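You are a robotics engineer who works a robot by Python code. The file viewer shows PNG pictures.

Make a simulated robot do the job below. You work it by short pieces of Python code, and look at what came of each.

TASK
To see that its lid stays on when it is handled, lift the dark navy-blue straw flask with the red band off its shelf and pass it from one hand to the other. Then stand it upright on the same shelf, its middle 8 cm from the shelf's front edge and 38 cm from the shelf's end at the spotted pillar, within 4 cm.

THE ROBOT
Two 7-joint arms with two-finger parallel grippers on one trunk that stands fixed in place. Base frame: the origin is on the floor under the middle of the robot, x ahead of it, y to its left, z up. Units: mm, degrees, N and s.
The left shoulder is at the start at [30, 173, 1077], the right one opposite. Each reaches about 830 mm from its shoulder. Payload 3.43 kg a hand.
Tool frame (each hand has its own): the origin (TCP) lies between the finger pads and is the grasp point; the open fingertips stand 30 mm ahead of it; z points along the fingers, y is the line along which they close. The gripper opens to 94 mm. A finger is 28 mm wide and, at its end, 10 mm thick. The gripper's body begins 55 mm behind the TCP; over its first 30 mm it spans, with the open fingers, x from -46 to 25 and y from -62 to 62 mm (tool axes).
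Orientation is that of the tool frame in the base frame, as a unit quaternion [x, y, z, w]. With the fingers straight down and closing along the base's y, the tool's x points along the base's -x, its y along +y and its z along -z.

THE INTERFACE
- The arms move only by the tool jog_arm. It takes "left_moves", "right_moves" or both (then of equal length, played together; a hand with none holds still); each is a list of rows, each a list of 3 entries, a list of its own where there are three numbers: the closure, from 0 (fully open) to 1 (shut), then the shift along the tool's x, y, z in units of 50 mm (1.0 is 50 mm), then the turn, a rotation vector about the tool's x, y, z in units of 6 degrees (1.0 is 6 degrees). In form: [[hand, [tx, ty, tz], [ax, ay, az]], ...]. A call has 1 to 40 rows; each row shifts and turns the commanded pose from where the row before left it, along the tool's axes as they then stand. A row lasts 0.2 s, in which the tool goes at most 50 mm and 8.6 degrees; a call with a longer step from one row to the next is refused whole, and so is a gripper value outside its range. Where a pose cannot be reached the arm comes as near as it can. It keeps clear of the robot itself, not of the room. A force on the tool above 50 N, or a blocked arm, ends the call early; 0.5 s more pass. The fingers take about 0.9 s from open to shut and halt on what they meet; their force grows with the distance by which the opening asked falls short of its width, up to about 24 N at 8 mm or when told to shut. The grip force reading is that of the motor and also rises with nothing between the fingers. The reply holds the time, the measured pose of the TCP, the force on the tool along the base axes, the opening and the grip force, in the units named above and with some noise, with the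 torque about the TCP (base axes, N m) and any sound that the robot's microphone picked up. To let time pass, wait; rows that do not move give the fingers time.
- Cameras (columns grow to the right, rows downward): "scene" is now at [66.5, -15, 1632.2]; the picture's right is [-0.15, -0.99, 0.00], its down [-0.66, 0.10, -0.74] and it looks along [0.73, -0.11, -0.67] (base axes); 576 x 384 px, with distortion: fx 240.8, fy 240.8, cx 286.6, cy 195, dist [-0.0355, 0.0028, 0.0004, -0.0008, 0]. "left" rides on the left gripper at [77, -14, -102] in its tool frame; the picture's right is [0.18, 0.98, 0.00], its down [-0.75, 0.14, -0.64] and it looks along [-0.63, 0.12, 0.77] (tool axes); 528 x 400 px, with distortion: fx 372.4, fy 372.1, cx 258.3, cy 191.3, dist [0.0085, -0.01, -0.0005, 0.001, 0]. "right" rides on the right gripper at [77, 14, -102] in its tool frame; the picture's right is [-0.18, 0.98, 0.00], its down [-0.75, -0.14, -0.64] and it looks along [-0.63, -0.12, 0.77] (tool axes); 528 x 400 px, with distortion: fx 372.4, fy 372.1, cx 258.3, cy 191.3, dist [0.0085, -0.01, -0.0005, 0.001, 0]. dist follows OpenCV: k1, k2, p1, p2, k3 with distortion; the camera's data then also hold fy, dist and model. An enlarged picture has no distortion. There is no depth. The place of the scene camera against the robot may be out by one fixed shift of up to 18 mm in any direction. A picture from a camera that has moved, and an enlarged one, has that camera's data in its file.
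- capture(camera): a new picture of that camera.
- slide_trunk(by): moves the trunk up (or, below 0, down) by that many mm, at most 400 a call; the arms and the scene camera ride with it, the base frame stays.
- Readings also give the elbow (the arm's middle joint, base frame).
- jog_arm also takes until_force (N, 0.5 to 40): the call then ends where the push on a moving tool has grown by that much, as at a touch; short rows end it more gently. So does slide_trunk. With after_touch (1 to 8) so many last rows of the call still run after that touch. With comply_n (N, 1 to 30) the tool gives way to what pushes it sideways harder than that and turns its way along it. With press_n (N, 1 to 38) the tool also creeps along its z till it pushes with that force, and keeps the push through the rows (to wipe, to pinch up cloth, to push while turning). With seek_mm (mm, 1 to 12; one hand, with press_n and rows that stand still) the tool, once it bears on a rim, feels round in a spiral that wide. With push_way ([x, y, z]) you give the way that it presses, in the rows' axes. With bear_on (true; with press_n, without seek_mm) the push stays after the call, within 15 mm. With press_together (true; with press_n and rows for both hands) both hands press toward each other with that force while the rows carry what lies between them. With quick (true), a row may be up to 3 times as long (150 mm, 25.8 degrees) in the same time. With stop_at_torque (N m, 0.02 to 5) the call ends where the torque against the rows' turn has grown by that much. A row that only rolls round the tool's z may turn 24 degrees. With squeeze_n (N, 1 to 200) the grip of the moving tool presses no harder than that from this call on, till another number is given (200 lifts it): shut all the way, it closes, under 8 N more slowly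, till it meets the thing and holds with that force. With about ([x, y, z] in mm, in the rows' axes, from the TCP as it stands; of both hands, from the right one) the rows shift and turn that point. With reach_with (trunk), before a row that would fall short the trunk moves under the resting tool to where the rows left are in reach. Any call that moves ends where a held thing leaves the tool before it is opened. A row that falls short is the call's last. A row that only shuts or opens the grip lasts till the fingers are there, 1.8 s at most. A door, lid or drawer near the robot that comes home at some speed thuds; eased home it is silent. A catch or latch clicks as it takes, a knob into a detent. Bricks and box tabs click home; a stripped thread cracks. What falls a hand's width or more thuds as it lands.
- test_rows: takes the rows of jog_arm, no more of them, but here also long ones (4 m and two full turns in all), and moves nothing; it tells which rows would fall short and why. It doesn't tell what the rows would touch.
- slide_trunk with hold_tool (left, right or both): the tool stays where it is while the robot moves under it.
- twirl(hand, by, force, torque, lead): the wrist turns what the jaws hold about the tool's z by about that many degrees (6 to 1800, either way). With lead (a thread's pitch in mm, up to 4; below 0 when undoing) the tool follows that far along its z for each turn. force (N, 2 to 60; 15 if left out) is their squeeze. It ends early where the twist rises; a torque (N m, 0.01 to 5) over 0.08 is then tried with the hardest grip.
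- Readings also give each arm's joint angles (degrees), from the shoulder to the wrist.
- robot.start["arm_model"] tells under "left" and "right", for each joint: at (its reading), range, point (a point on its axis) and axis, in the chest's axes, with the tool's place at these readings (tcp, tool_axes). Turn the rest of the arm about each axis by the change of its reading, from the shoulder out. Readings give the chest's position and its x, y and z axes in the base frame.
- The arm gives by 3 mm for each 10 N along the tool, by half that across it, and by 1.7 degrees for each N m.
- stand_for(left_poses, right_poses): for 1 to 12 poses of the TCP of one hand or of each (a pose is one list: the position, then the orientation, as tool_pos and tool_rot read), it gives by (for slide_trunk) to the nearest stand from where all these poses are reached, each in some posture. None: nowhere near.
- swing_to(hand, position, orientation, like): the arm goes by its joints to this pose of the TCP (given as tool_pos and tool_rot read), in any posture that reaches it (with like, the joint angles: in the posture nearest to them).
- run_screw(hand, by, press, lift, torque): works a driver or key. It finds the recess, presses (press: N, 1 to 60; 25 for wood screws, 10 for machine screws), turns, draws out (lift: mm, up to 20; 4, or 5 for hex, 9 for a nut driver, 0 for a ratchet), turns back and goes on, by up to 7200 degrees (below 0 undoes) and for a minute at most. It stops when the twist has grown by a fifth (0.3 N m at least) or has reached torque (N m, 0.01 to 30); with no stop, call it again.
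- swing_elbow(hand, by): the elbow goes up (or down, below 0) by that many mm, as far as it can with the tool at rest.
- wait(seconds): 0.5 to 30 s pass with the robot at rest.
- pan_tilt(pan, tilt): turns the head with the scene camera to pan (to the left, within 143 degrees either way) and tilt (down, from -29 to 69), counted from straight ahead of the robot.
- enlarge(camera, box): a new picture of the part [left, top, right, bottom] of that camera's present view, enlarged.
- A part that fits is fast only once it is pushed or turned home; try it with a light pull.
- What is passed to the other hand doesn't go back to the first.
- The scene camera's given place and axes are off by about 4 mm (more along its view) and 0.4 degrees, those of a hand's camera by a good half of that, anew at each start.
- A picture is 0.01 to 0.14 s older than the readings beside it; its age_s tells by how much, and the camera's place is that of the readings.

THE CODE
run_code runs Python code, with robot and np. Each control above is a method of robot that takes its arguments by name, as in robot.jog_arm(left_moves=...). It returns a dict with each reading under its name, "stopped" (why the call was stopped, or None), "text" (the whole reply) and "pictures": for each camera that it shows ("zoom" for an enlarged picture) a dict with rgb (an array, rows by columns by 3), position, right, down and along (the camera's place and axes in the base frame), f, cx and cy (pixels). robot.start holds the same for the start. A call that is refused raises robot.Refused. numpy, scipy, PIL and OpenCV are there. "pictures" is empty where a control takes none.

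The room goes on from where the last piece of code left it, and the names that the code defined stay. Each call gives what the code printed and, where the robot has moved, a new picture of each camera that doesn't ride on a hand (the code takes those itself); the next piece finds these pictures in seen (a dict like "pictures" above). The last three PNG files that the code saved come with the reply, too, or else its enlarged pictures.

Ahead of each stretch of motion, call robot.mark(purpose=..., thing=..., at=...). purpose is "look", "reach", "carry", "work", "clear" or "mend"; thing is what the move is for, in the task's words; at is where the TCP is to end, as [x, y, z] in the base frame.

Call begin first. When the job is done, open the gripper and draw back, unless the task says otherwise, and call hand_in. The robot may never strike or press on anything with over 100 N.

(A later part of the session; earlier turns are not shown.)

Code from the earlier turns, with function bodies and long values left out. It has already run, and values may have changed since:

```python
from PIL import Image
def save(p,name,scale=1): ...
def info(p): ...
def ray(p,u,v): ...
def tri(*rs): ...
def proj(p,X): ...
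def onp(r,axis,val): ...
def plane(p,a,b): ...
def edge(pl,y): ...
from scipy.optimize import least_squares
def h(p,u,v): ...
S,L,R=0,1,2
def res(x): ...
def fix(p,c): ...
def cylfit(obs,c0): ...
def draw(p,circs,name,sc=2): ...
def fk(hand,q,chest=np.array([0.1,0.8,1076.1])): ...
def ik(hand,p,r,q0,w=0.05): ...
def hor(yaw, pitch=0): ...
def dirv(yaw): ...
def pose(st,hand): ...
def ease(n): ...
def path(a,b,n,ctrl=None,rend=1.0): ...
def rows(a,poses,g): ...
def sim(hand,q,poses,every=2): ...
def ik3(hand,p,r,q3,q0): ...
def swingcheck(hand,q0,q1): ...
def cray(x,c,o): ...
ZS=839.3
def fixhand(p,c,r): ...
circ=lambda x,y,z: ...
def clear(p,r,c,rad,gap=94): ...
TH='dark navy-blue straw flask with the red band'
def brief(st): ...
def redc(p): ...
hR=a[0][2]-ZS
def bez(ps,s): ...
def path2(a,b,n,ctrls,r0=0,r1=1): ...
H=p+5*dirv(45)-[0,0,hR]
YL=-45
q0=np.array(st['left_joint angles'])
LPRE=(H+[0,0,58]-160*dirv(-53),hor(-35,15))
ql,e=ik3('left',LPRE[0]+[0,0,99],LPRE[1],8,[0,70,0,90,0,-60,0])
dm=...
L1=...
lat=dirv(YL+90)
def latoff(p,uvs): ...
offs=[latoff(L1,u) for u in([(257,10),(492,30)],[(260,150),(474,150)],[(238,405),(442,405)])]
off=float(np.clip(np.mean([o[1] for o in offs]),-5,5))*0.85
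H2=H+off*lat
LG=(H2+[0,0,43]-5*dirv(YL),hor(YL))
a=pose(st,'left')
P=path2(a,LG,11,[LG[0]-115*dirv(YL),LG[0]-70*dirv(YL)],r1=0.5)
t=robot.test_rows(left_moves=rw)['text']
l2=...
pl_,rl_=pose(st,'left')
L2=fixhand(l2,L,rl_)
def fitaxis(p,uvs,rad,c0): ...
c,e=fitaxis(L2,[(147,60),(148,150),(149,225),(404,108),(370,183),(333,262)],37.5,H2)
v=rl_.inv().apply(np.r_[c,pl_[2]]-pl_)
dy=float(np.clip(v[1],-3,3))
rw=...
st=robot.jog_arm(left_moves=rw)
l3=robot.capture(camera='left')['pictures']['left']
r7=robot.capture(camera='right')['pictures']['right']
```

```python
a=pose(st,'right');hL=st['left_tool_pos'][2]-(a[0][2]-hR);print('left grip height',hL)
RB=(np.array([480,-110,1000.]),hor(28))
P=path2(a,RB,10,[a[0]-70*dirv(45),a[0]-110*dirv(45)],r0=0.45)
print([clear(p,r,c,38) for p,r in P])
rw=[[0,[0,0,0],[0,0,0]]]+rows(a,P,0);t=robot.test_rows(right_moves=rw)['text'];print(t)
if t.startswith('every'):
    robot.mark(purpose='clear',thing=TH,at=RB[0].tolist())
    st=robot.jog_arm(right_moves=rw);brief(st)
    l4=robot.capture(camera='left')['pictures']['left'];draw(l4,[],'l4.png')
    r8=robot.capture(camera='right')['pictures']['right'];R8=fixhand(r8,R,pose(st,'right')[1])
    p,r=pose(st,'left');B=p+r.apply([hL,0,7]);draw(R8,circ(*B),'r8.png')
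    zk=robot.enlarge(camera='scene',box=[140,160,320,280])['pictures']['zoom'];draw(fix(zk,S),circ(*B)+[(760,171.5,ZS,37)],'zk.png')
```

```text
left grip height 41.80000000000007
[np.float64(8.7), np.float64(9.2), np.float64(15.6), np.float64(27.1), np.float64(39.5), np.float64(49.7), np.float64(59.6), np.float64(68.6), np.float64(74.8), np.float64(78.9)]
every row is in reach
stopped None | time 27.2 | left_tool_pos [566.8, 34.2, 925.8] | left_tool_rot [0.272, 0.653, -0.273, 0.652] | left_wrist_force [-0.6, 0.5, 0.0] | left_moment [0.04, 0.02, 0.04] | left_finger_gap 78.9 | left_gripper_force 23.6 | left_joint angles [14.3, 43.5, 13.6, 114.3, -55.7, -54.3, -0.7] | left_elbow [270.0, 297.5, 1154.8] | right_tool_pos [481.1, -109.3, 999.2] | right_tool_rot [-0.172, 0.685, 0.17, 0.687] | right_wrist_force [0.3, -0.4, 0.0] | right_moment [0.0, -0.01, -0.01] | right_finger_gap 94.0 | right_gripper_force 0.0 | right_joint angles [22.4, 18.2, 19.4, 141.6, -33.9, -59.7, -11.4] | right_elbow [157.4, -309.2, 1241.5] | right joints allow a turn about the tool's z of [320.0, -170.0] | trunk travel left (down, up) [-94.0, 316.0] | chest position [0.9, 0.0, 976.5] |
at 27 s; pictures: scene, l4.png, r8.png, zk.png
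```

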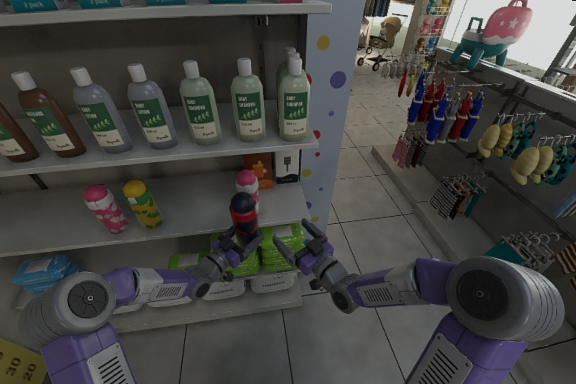

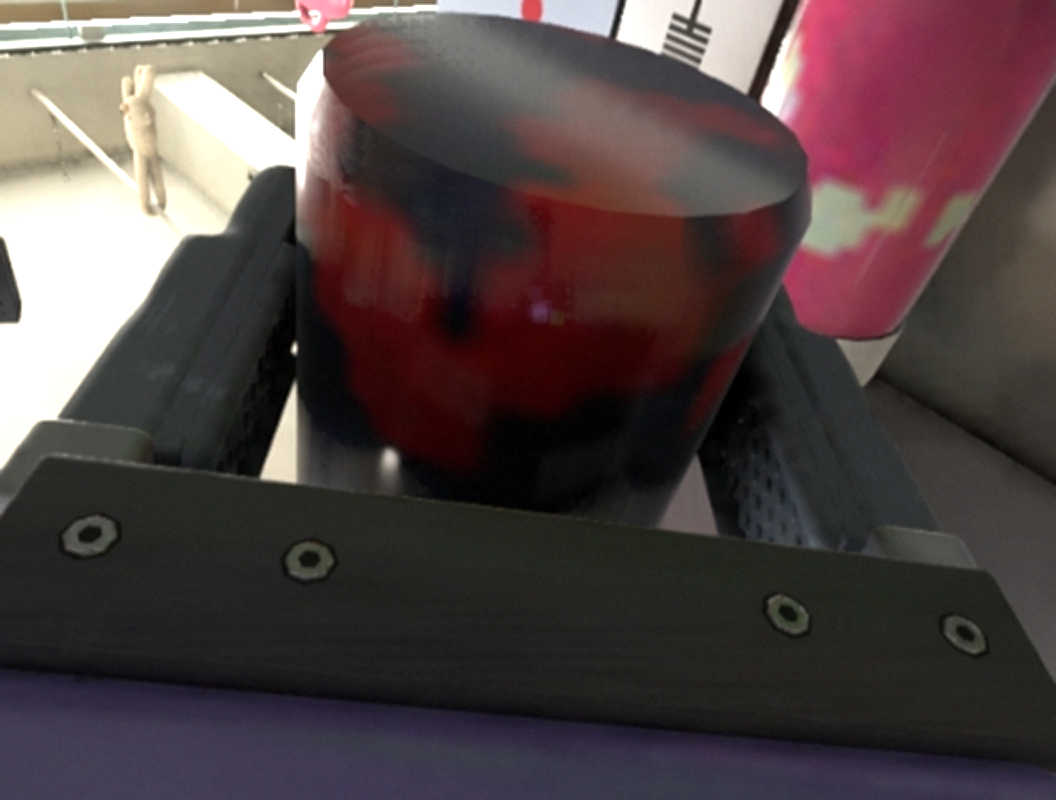

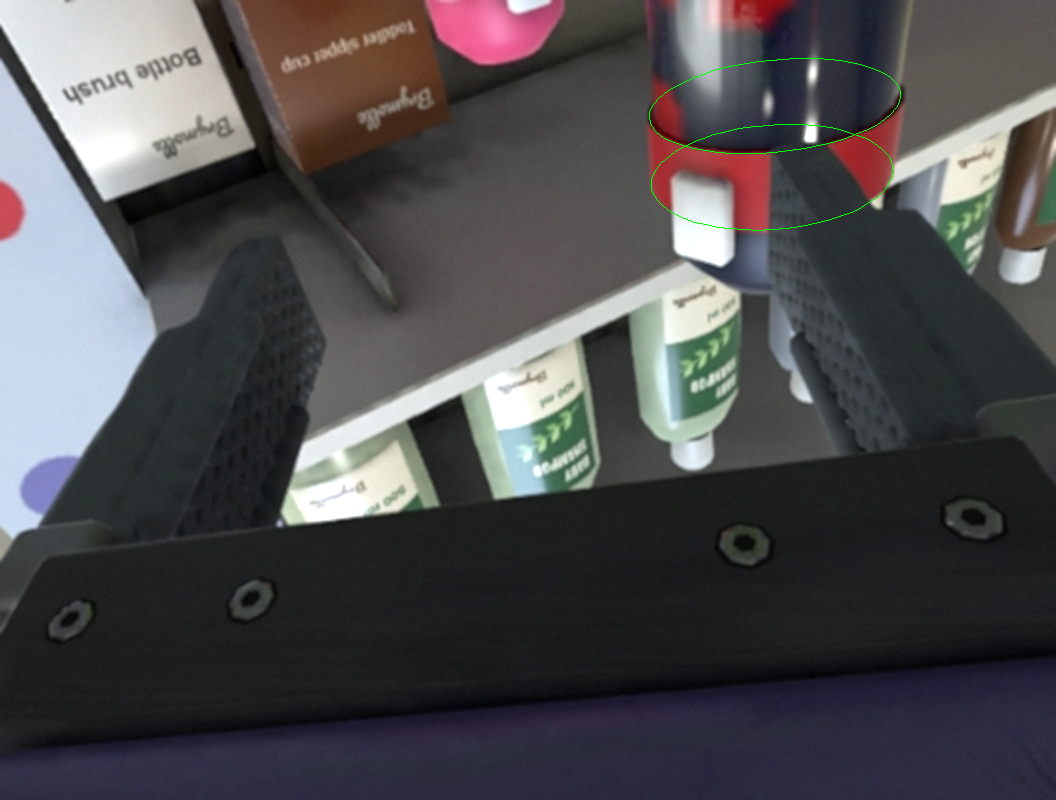

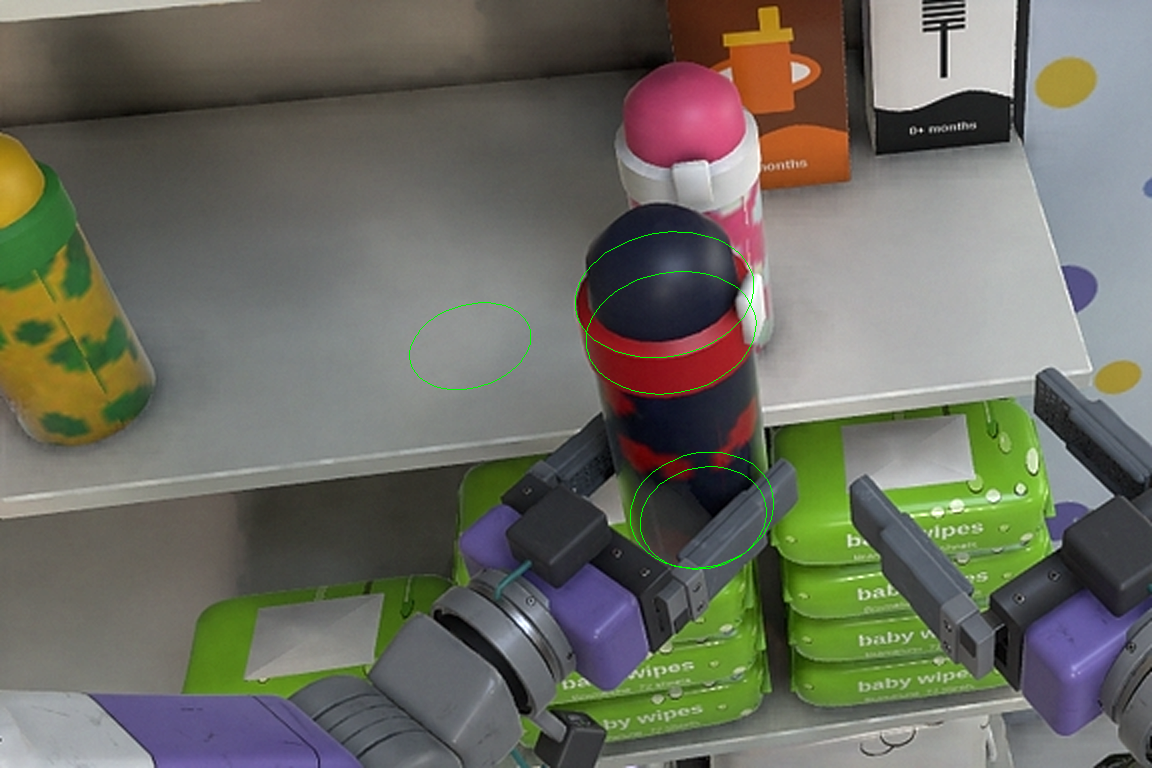

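```python
a=pose(st,'left');YT=-10
T=np.array([759,171.5,ZS])
PL=(T+[0,0,hL]-7*dirv(YT),hor(YT));UP=(PL[0]+[0,0,10],PL[1])
P=path2(a,UP,16,[[590,130,926],UP[0]-70*dirv(YT)+[0,0,30]],r1=0.7)
for p,r in P:print(p.round(),clear(p,r,(741.5,18.6),42,79),np.linalg.norm((p+r.apply([0,0,7]))[:2]-[741.5,18.6]).round(),'cam',(p+r.apply([88,-8,-93])).round())
rw=rows(a,P,1);t=robot.test_rows(left_moves=rw)['text'];print(t)
if t.startswith('every'):
    robot.mark(purpose='carry',thing=TH,at=PL[0].round().tolist())
    st=robot.jog_arm(left_moves=rw);brief(st)
    p,r=pose(st,'left');B=p+r.apply([hL,0,7]);print(B)
    l5=robot.capture(camera='left')['pictures']['left'];draw(l5,[],'l5.png')
    r9=robot.capture(camera='right')['pictures']['right'];draw(fixhand(r9,R,pose(st,'right')[1]),circ(*B),'r9.png')
    zk=robot.enlarge(camera='scene',box=[140,150,320,270])['pictures']['zoom'];draw(fix(zk,S),circ(*B),'zk.png')
```

```text
[569.  42. 926.] 78.8 169.0 cam [496. 101. 838.]
[573.  54. 926.] 81.6 166.0 cam [498. 110. 838.]
[579.  68. 926.] 86.2 164.0 cam [501. 121. 838.]
[587.  84. 925.] 91.7 161.0 cam [507. 132. 837.]
[597. 100. 925.] 97.1 159.0 cam [514. 143. 837.]
[610. 116. 924.] 90.5 156.0 cam [525. 153. 836.]
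[626. 131. 922.] 79.8 155.0 cam [537. 162. 834.]
[642. 144. 920.] 68.1 154.0 cam [552. 168. 832.]
[660. 155. 917.] 59.4 154.0 cam [568. 173. 829.]
[678. 163. 914.] 54.5 154.0 cam [585. 174. 826.]
[695. 169. 910.] 53.3 154.0 cam [602. 177. 822.]
[711. 173. 906.] 53.7 155.0 cam [618. 181. 818.]
[725. 174. 901.] 54.8 155.0 cam [632. 182. 813.]
[737. 174. 897.] 56.1 155.0 cam [644. 183. 809.]
[746. 174. 894.] 56.9 154.0 cam [653. 182. 806.]
[752. 173. 891.] 57.1 154.0 cam [659. 181. 803.]
every row is in reach
stopped None | time 30.9 | left_tool_pos [753.7, 170.3, 890.9] | left_tool_rot [0.06, 0.704, -0.059, 0.705] | left_wrist_force [0.5, 0.3, -0.1] | left_moment [-0.01, -0.02, 0.01] | left_finger_gap 78.9 | left_gripper_force 23.7 | left_joint angles [11.7, 61.1, 8.6, 76.9, -23.5, -44.5, -11.5] | left_elbow [322.5, 268.3, 1074.0] | right_tool_pos [481.0, -109.3, 999.2] | right_tool_rot [-0.172, 0.685, 0.17, 0.687] | right_wrist_force [0.3, -1.0, 0.1] | right_moment [0.01, -0.01, 0.01] | right_finger_gap 94.0 | right_gripper_force 0.0 | right_joint angles [22.4, 18.2, 19.4, 141.6, -33.9, -59.7, -11.3] | right_elbow [157.4, -309.2, 1241.5] | left joints allow a turn about the tool's z of [260.0, -330.0] | trunk travel left (down, up) [-94.0, 316.0] | chest position [0.8, 0.0, 976.5] | 
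[760.66472659 169.17990661 849.10911613]
at 31 s; pictures: scene, l5.png, r9.png, zk.png
```

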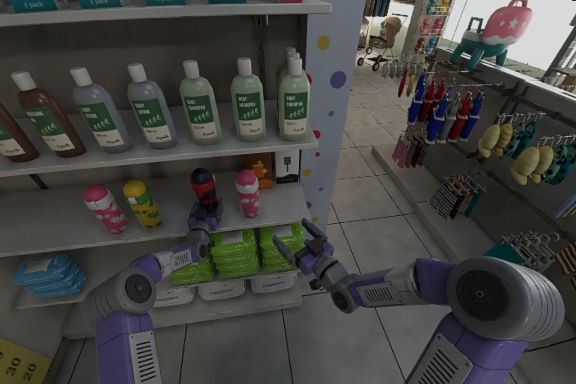

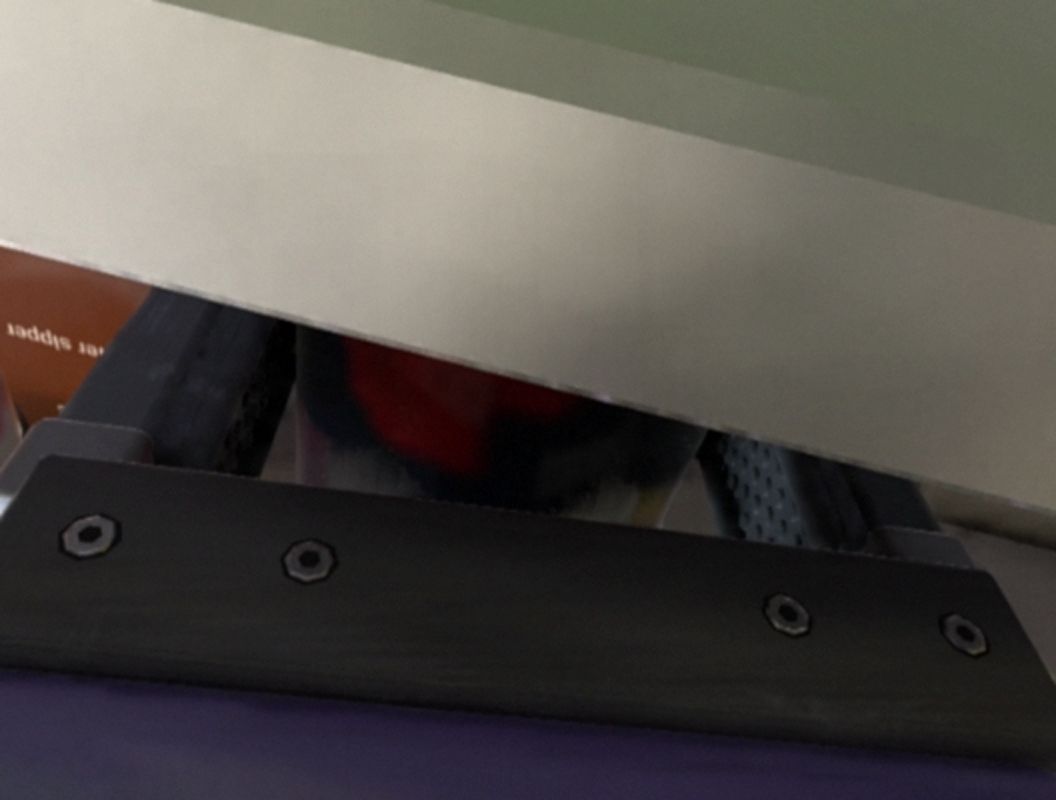

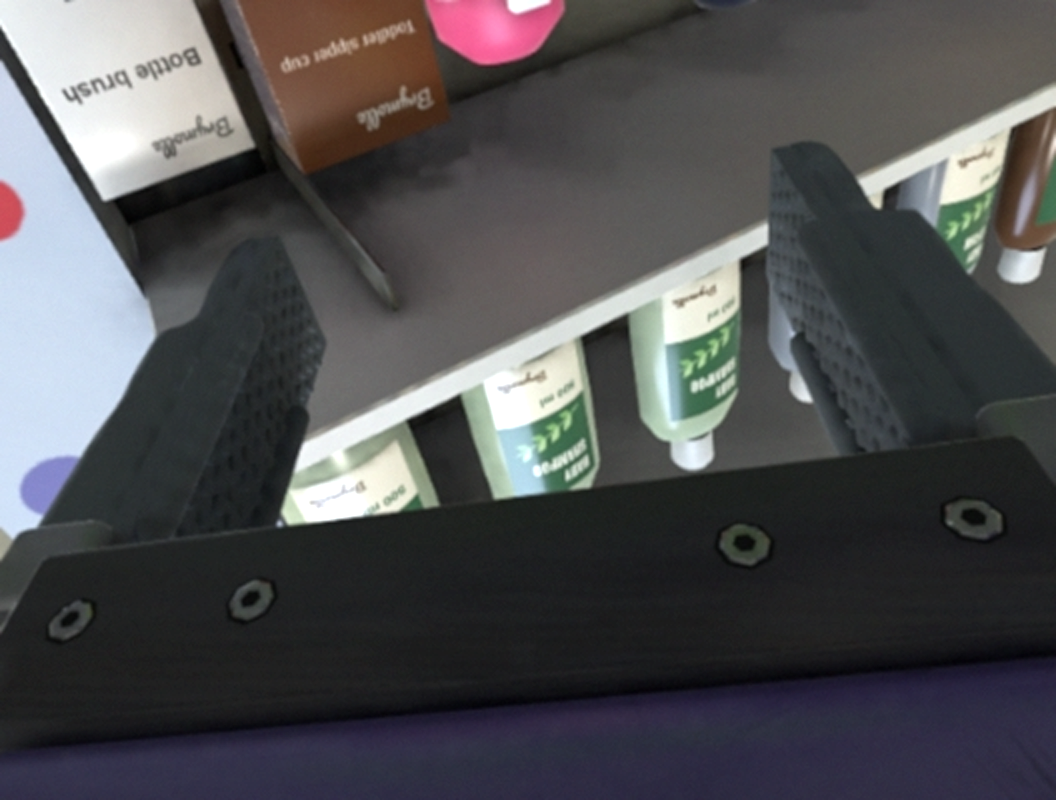

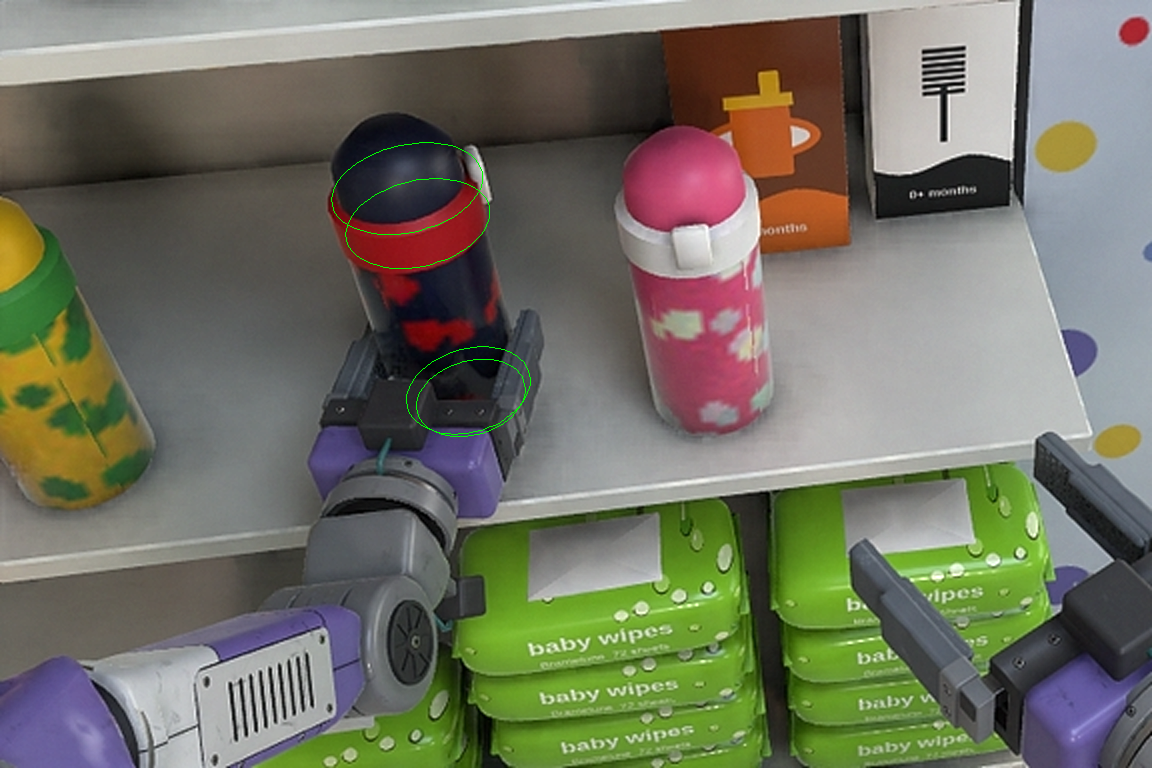

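```python
robot.mark(purpose='carry',thing=TH,at=PL[0].round().tolist())
st=robot.jog_arm(left_moves=[[1,[3/50,0,0],[0,0,0]]]*2+[[1,[1.5/50,0,0],[0,0,0]]]*8,until_force=3.5);brief(st)
p,r=pose(st,'left');print(p+r.apply([hL,0,7]))
zk=robot.enlarge(camera='scene',box=[160,155,280,235])['pictures']['zoom'];draw(fix(zk,S),circ(760.5,169.5,ZS),'zk.png')
```

```text
stopped stopped in row 8 (left hand): the force on the tool changed by as much as was asked; the commanded pose now lies on the row's line, as far along as the tool got | time 33.0 | left_tool_pos [753.6, 170.7, 882.0] | left_tool_rot [0.059, 0.702, -0.062, 0.707] | left_wrist_force [0.2, -0.1, -0.4] | left_moment [-0.03, -0.04, 0.01] | left_finger_gap 78.9 | left_gripper_force 24.5 | left_joint angles [12.1, 62.4, 8.6, 76.4, -24.1, -45.7, -11.1] | left_elbow [326.5, 268.3, 1069.3] | right_tool_pos [480.8, -109.3, 999.2] | right_tool_rot [-0.172, 0.685, 0.17, 0.687] | right_wrist_force [-0.3, -0.2, 0.3] | right_moment [0.0, -0.01, 0.01] | right_finger_gap 94.0 | right_gripper_force 0.0 | right_joint angles [22.4, 18.2, 19.4, 141.6, -33.9, -59.8, -11.3] | right_elbow [157.4, -309.2, 1241.5] | left joints allow a turn about the tool's z of [260.0, -330.0] | trunk travel left (down, up) [-94.0, 316.0] | chest position [0.7, 0.0, 976.5] | stopped in row 8 (left hand) the force on the tool changed by as much as was asked; the commanded pose now lies on the row's line, as far along as the tool got | 
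[760.77664949 169.3046737  840.25327837]
at 33 s; pictures: scene, zk.png
```

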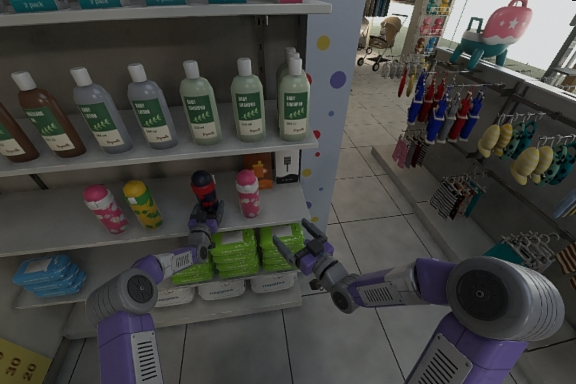

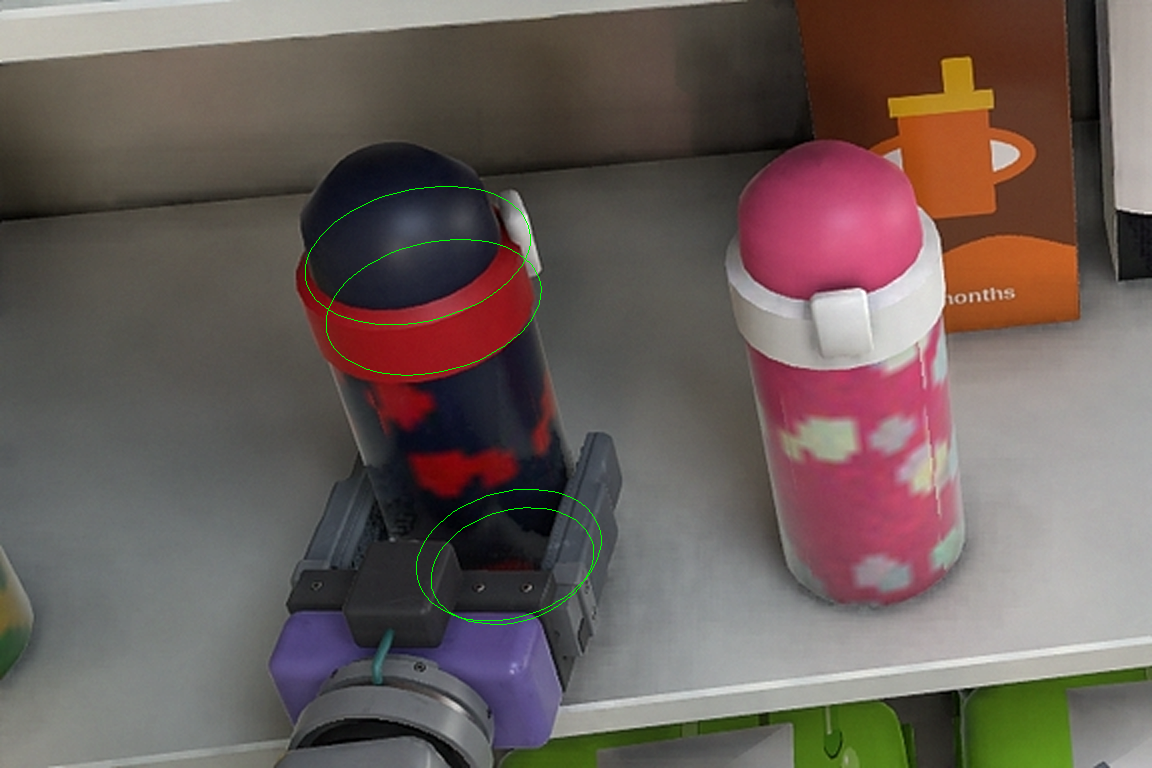

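```python
a=pose(st,'left');LB=(a[0]-190*dirv(YT)+[0,0,15],a[1])
P=path2(a,LB,10,[a[0]-70*dirv(YT),a[0]-130*dirv(YT)])
robot.mark(purpose='clear',thing=TH,at=LB[0].round().tolist())
st=robot.jog_arm(left_moves=[[0,[0,0,0],[0,0,0]]]+rows(a,P,0));brief(st)
zk=robot.enlarge(camera='scene',box=[170,155,320,255])['pictures']['zoom'];ZK=fix(zk,S);draw(ZK,circ(759,171.5,ZS)+circ(741.5,18.6,ZS),'zk.png')
l6=robot.capture(camera='left')['pictures']['left'];draw(fixhand(l6,L,pose(st,'left')[1]),circ(759,171.5,ZS),'l6.png')
save(robot.capture(camera='scene')['pictures']['scene'],'s9.png',2)
```

```text
stopped None | time 35.9 | left_tool_pos [566.2, 205.0, 897.4] | left_tool_rot [0.062, 0.702, -0.059, 0.707] | left_wrist_force [0.3, 0.2, 0.8] | left_moment [-0.03, 0.0, -0.03] | left_finger_gap 93.6 | left_gripper_force 0.1 | left_joint angles [20.2, 40.2, 6.0, 124.9, -26.1, -71.8, -17.0] | left_elbow [253.0, 324.5, 1160.3] | right_tool_pos [481.0, -109.3, 999.2] | right_tool_rot [-0.172, 0.685, 0.17, 0.687] | right_wrist_force [0.7, 0.5, -0.2] | right_moment [-0.03, -0.03, 0.03] | right_finger_gap 94.0 | right_gripper_force 0.1 | right_joint angles [22.4, 18.2, 19.4, 141.6, -33.9, -59.8, -11.3] | right_elbow [157.4, -309.2, 1241.5] | left joints allow a turn about the tool's z of [260.0, -320.0] | trunk travel left (down, up) [-94.0, 316.0] | chest position [0.8, 0.0, 976.5] |
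at 36 s; pictures: scene, zk.png, l6.png, s9.png
```

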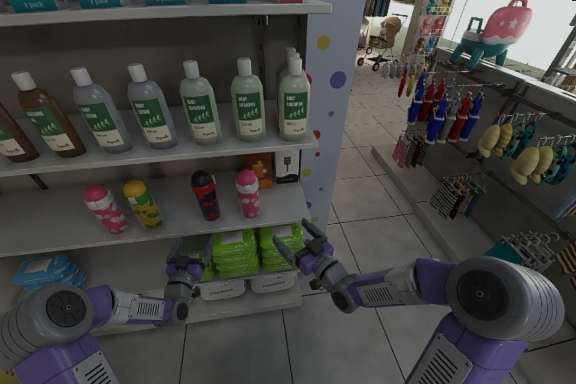

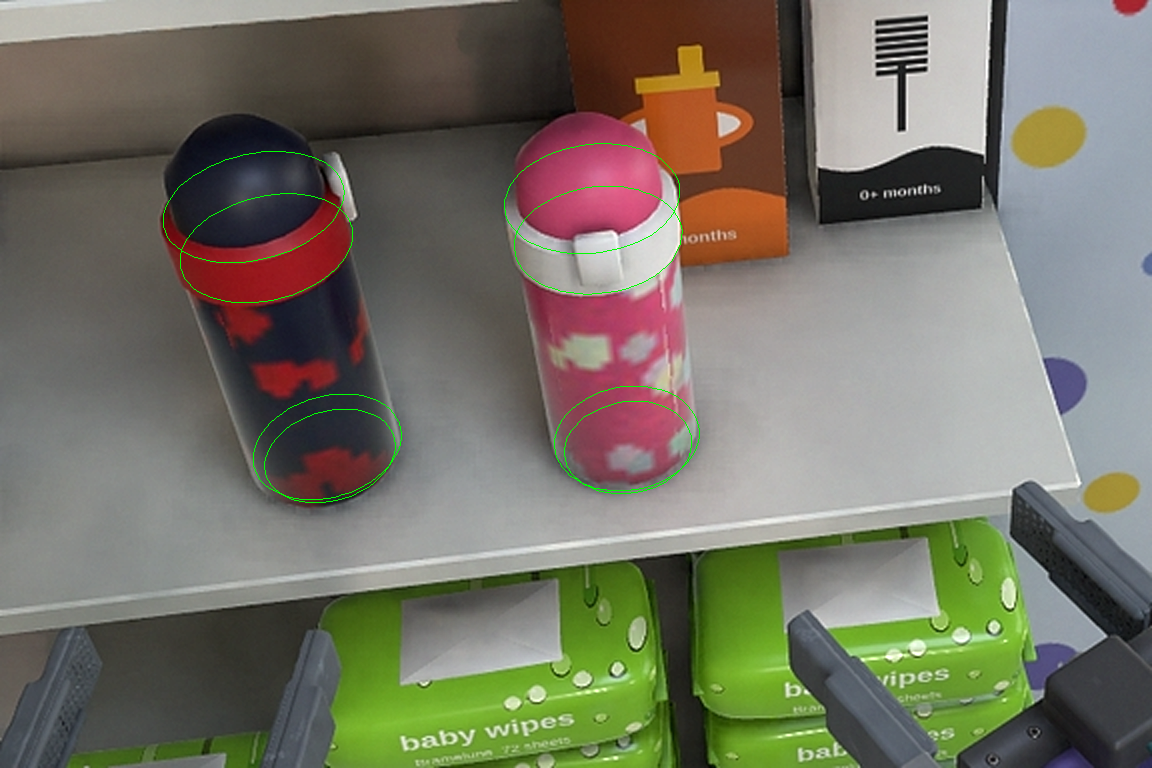

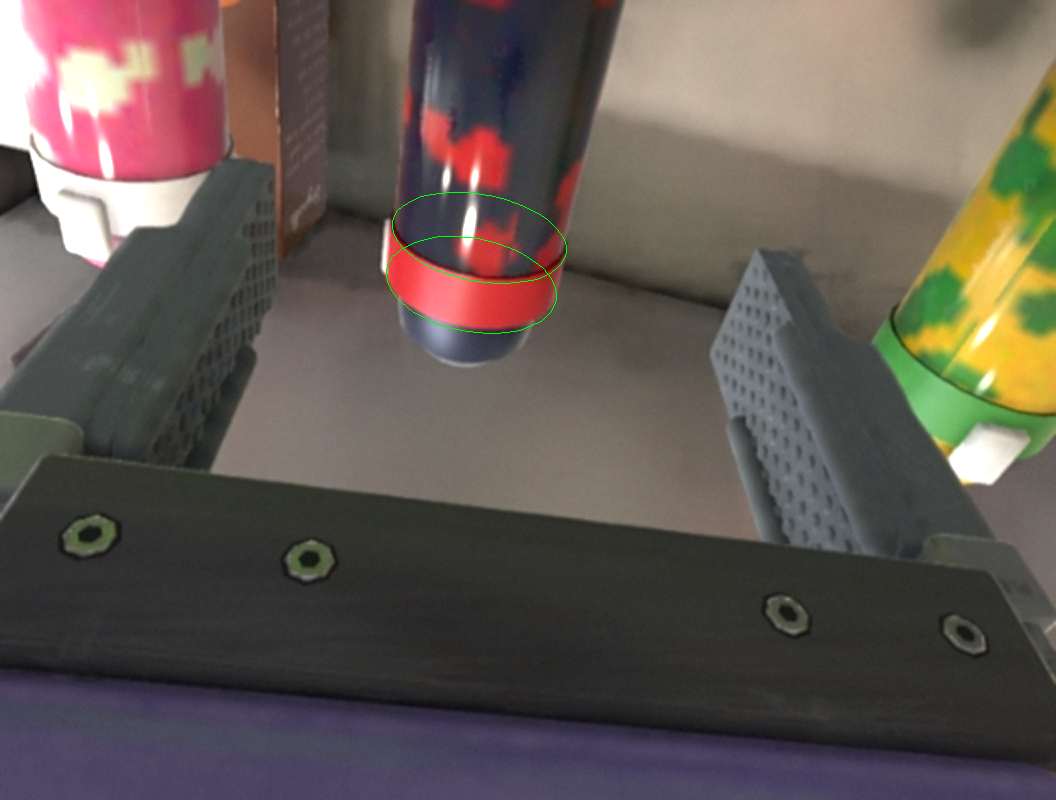

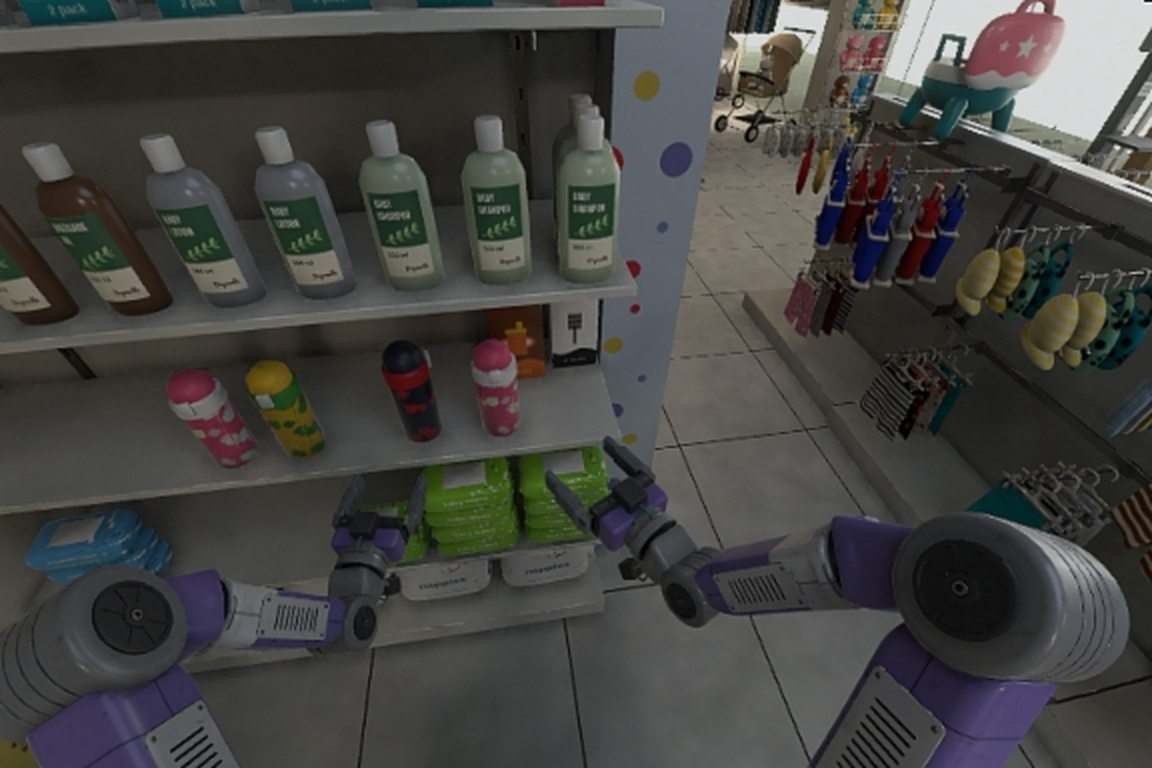

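Request:
hand_in()

```text
Handed in.
```

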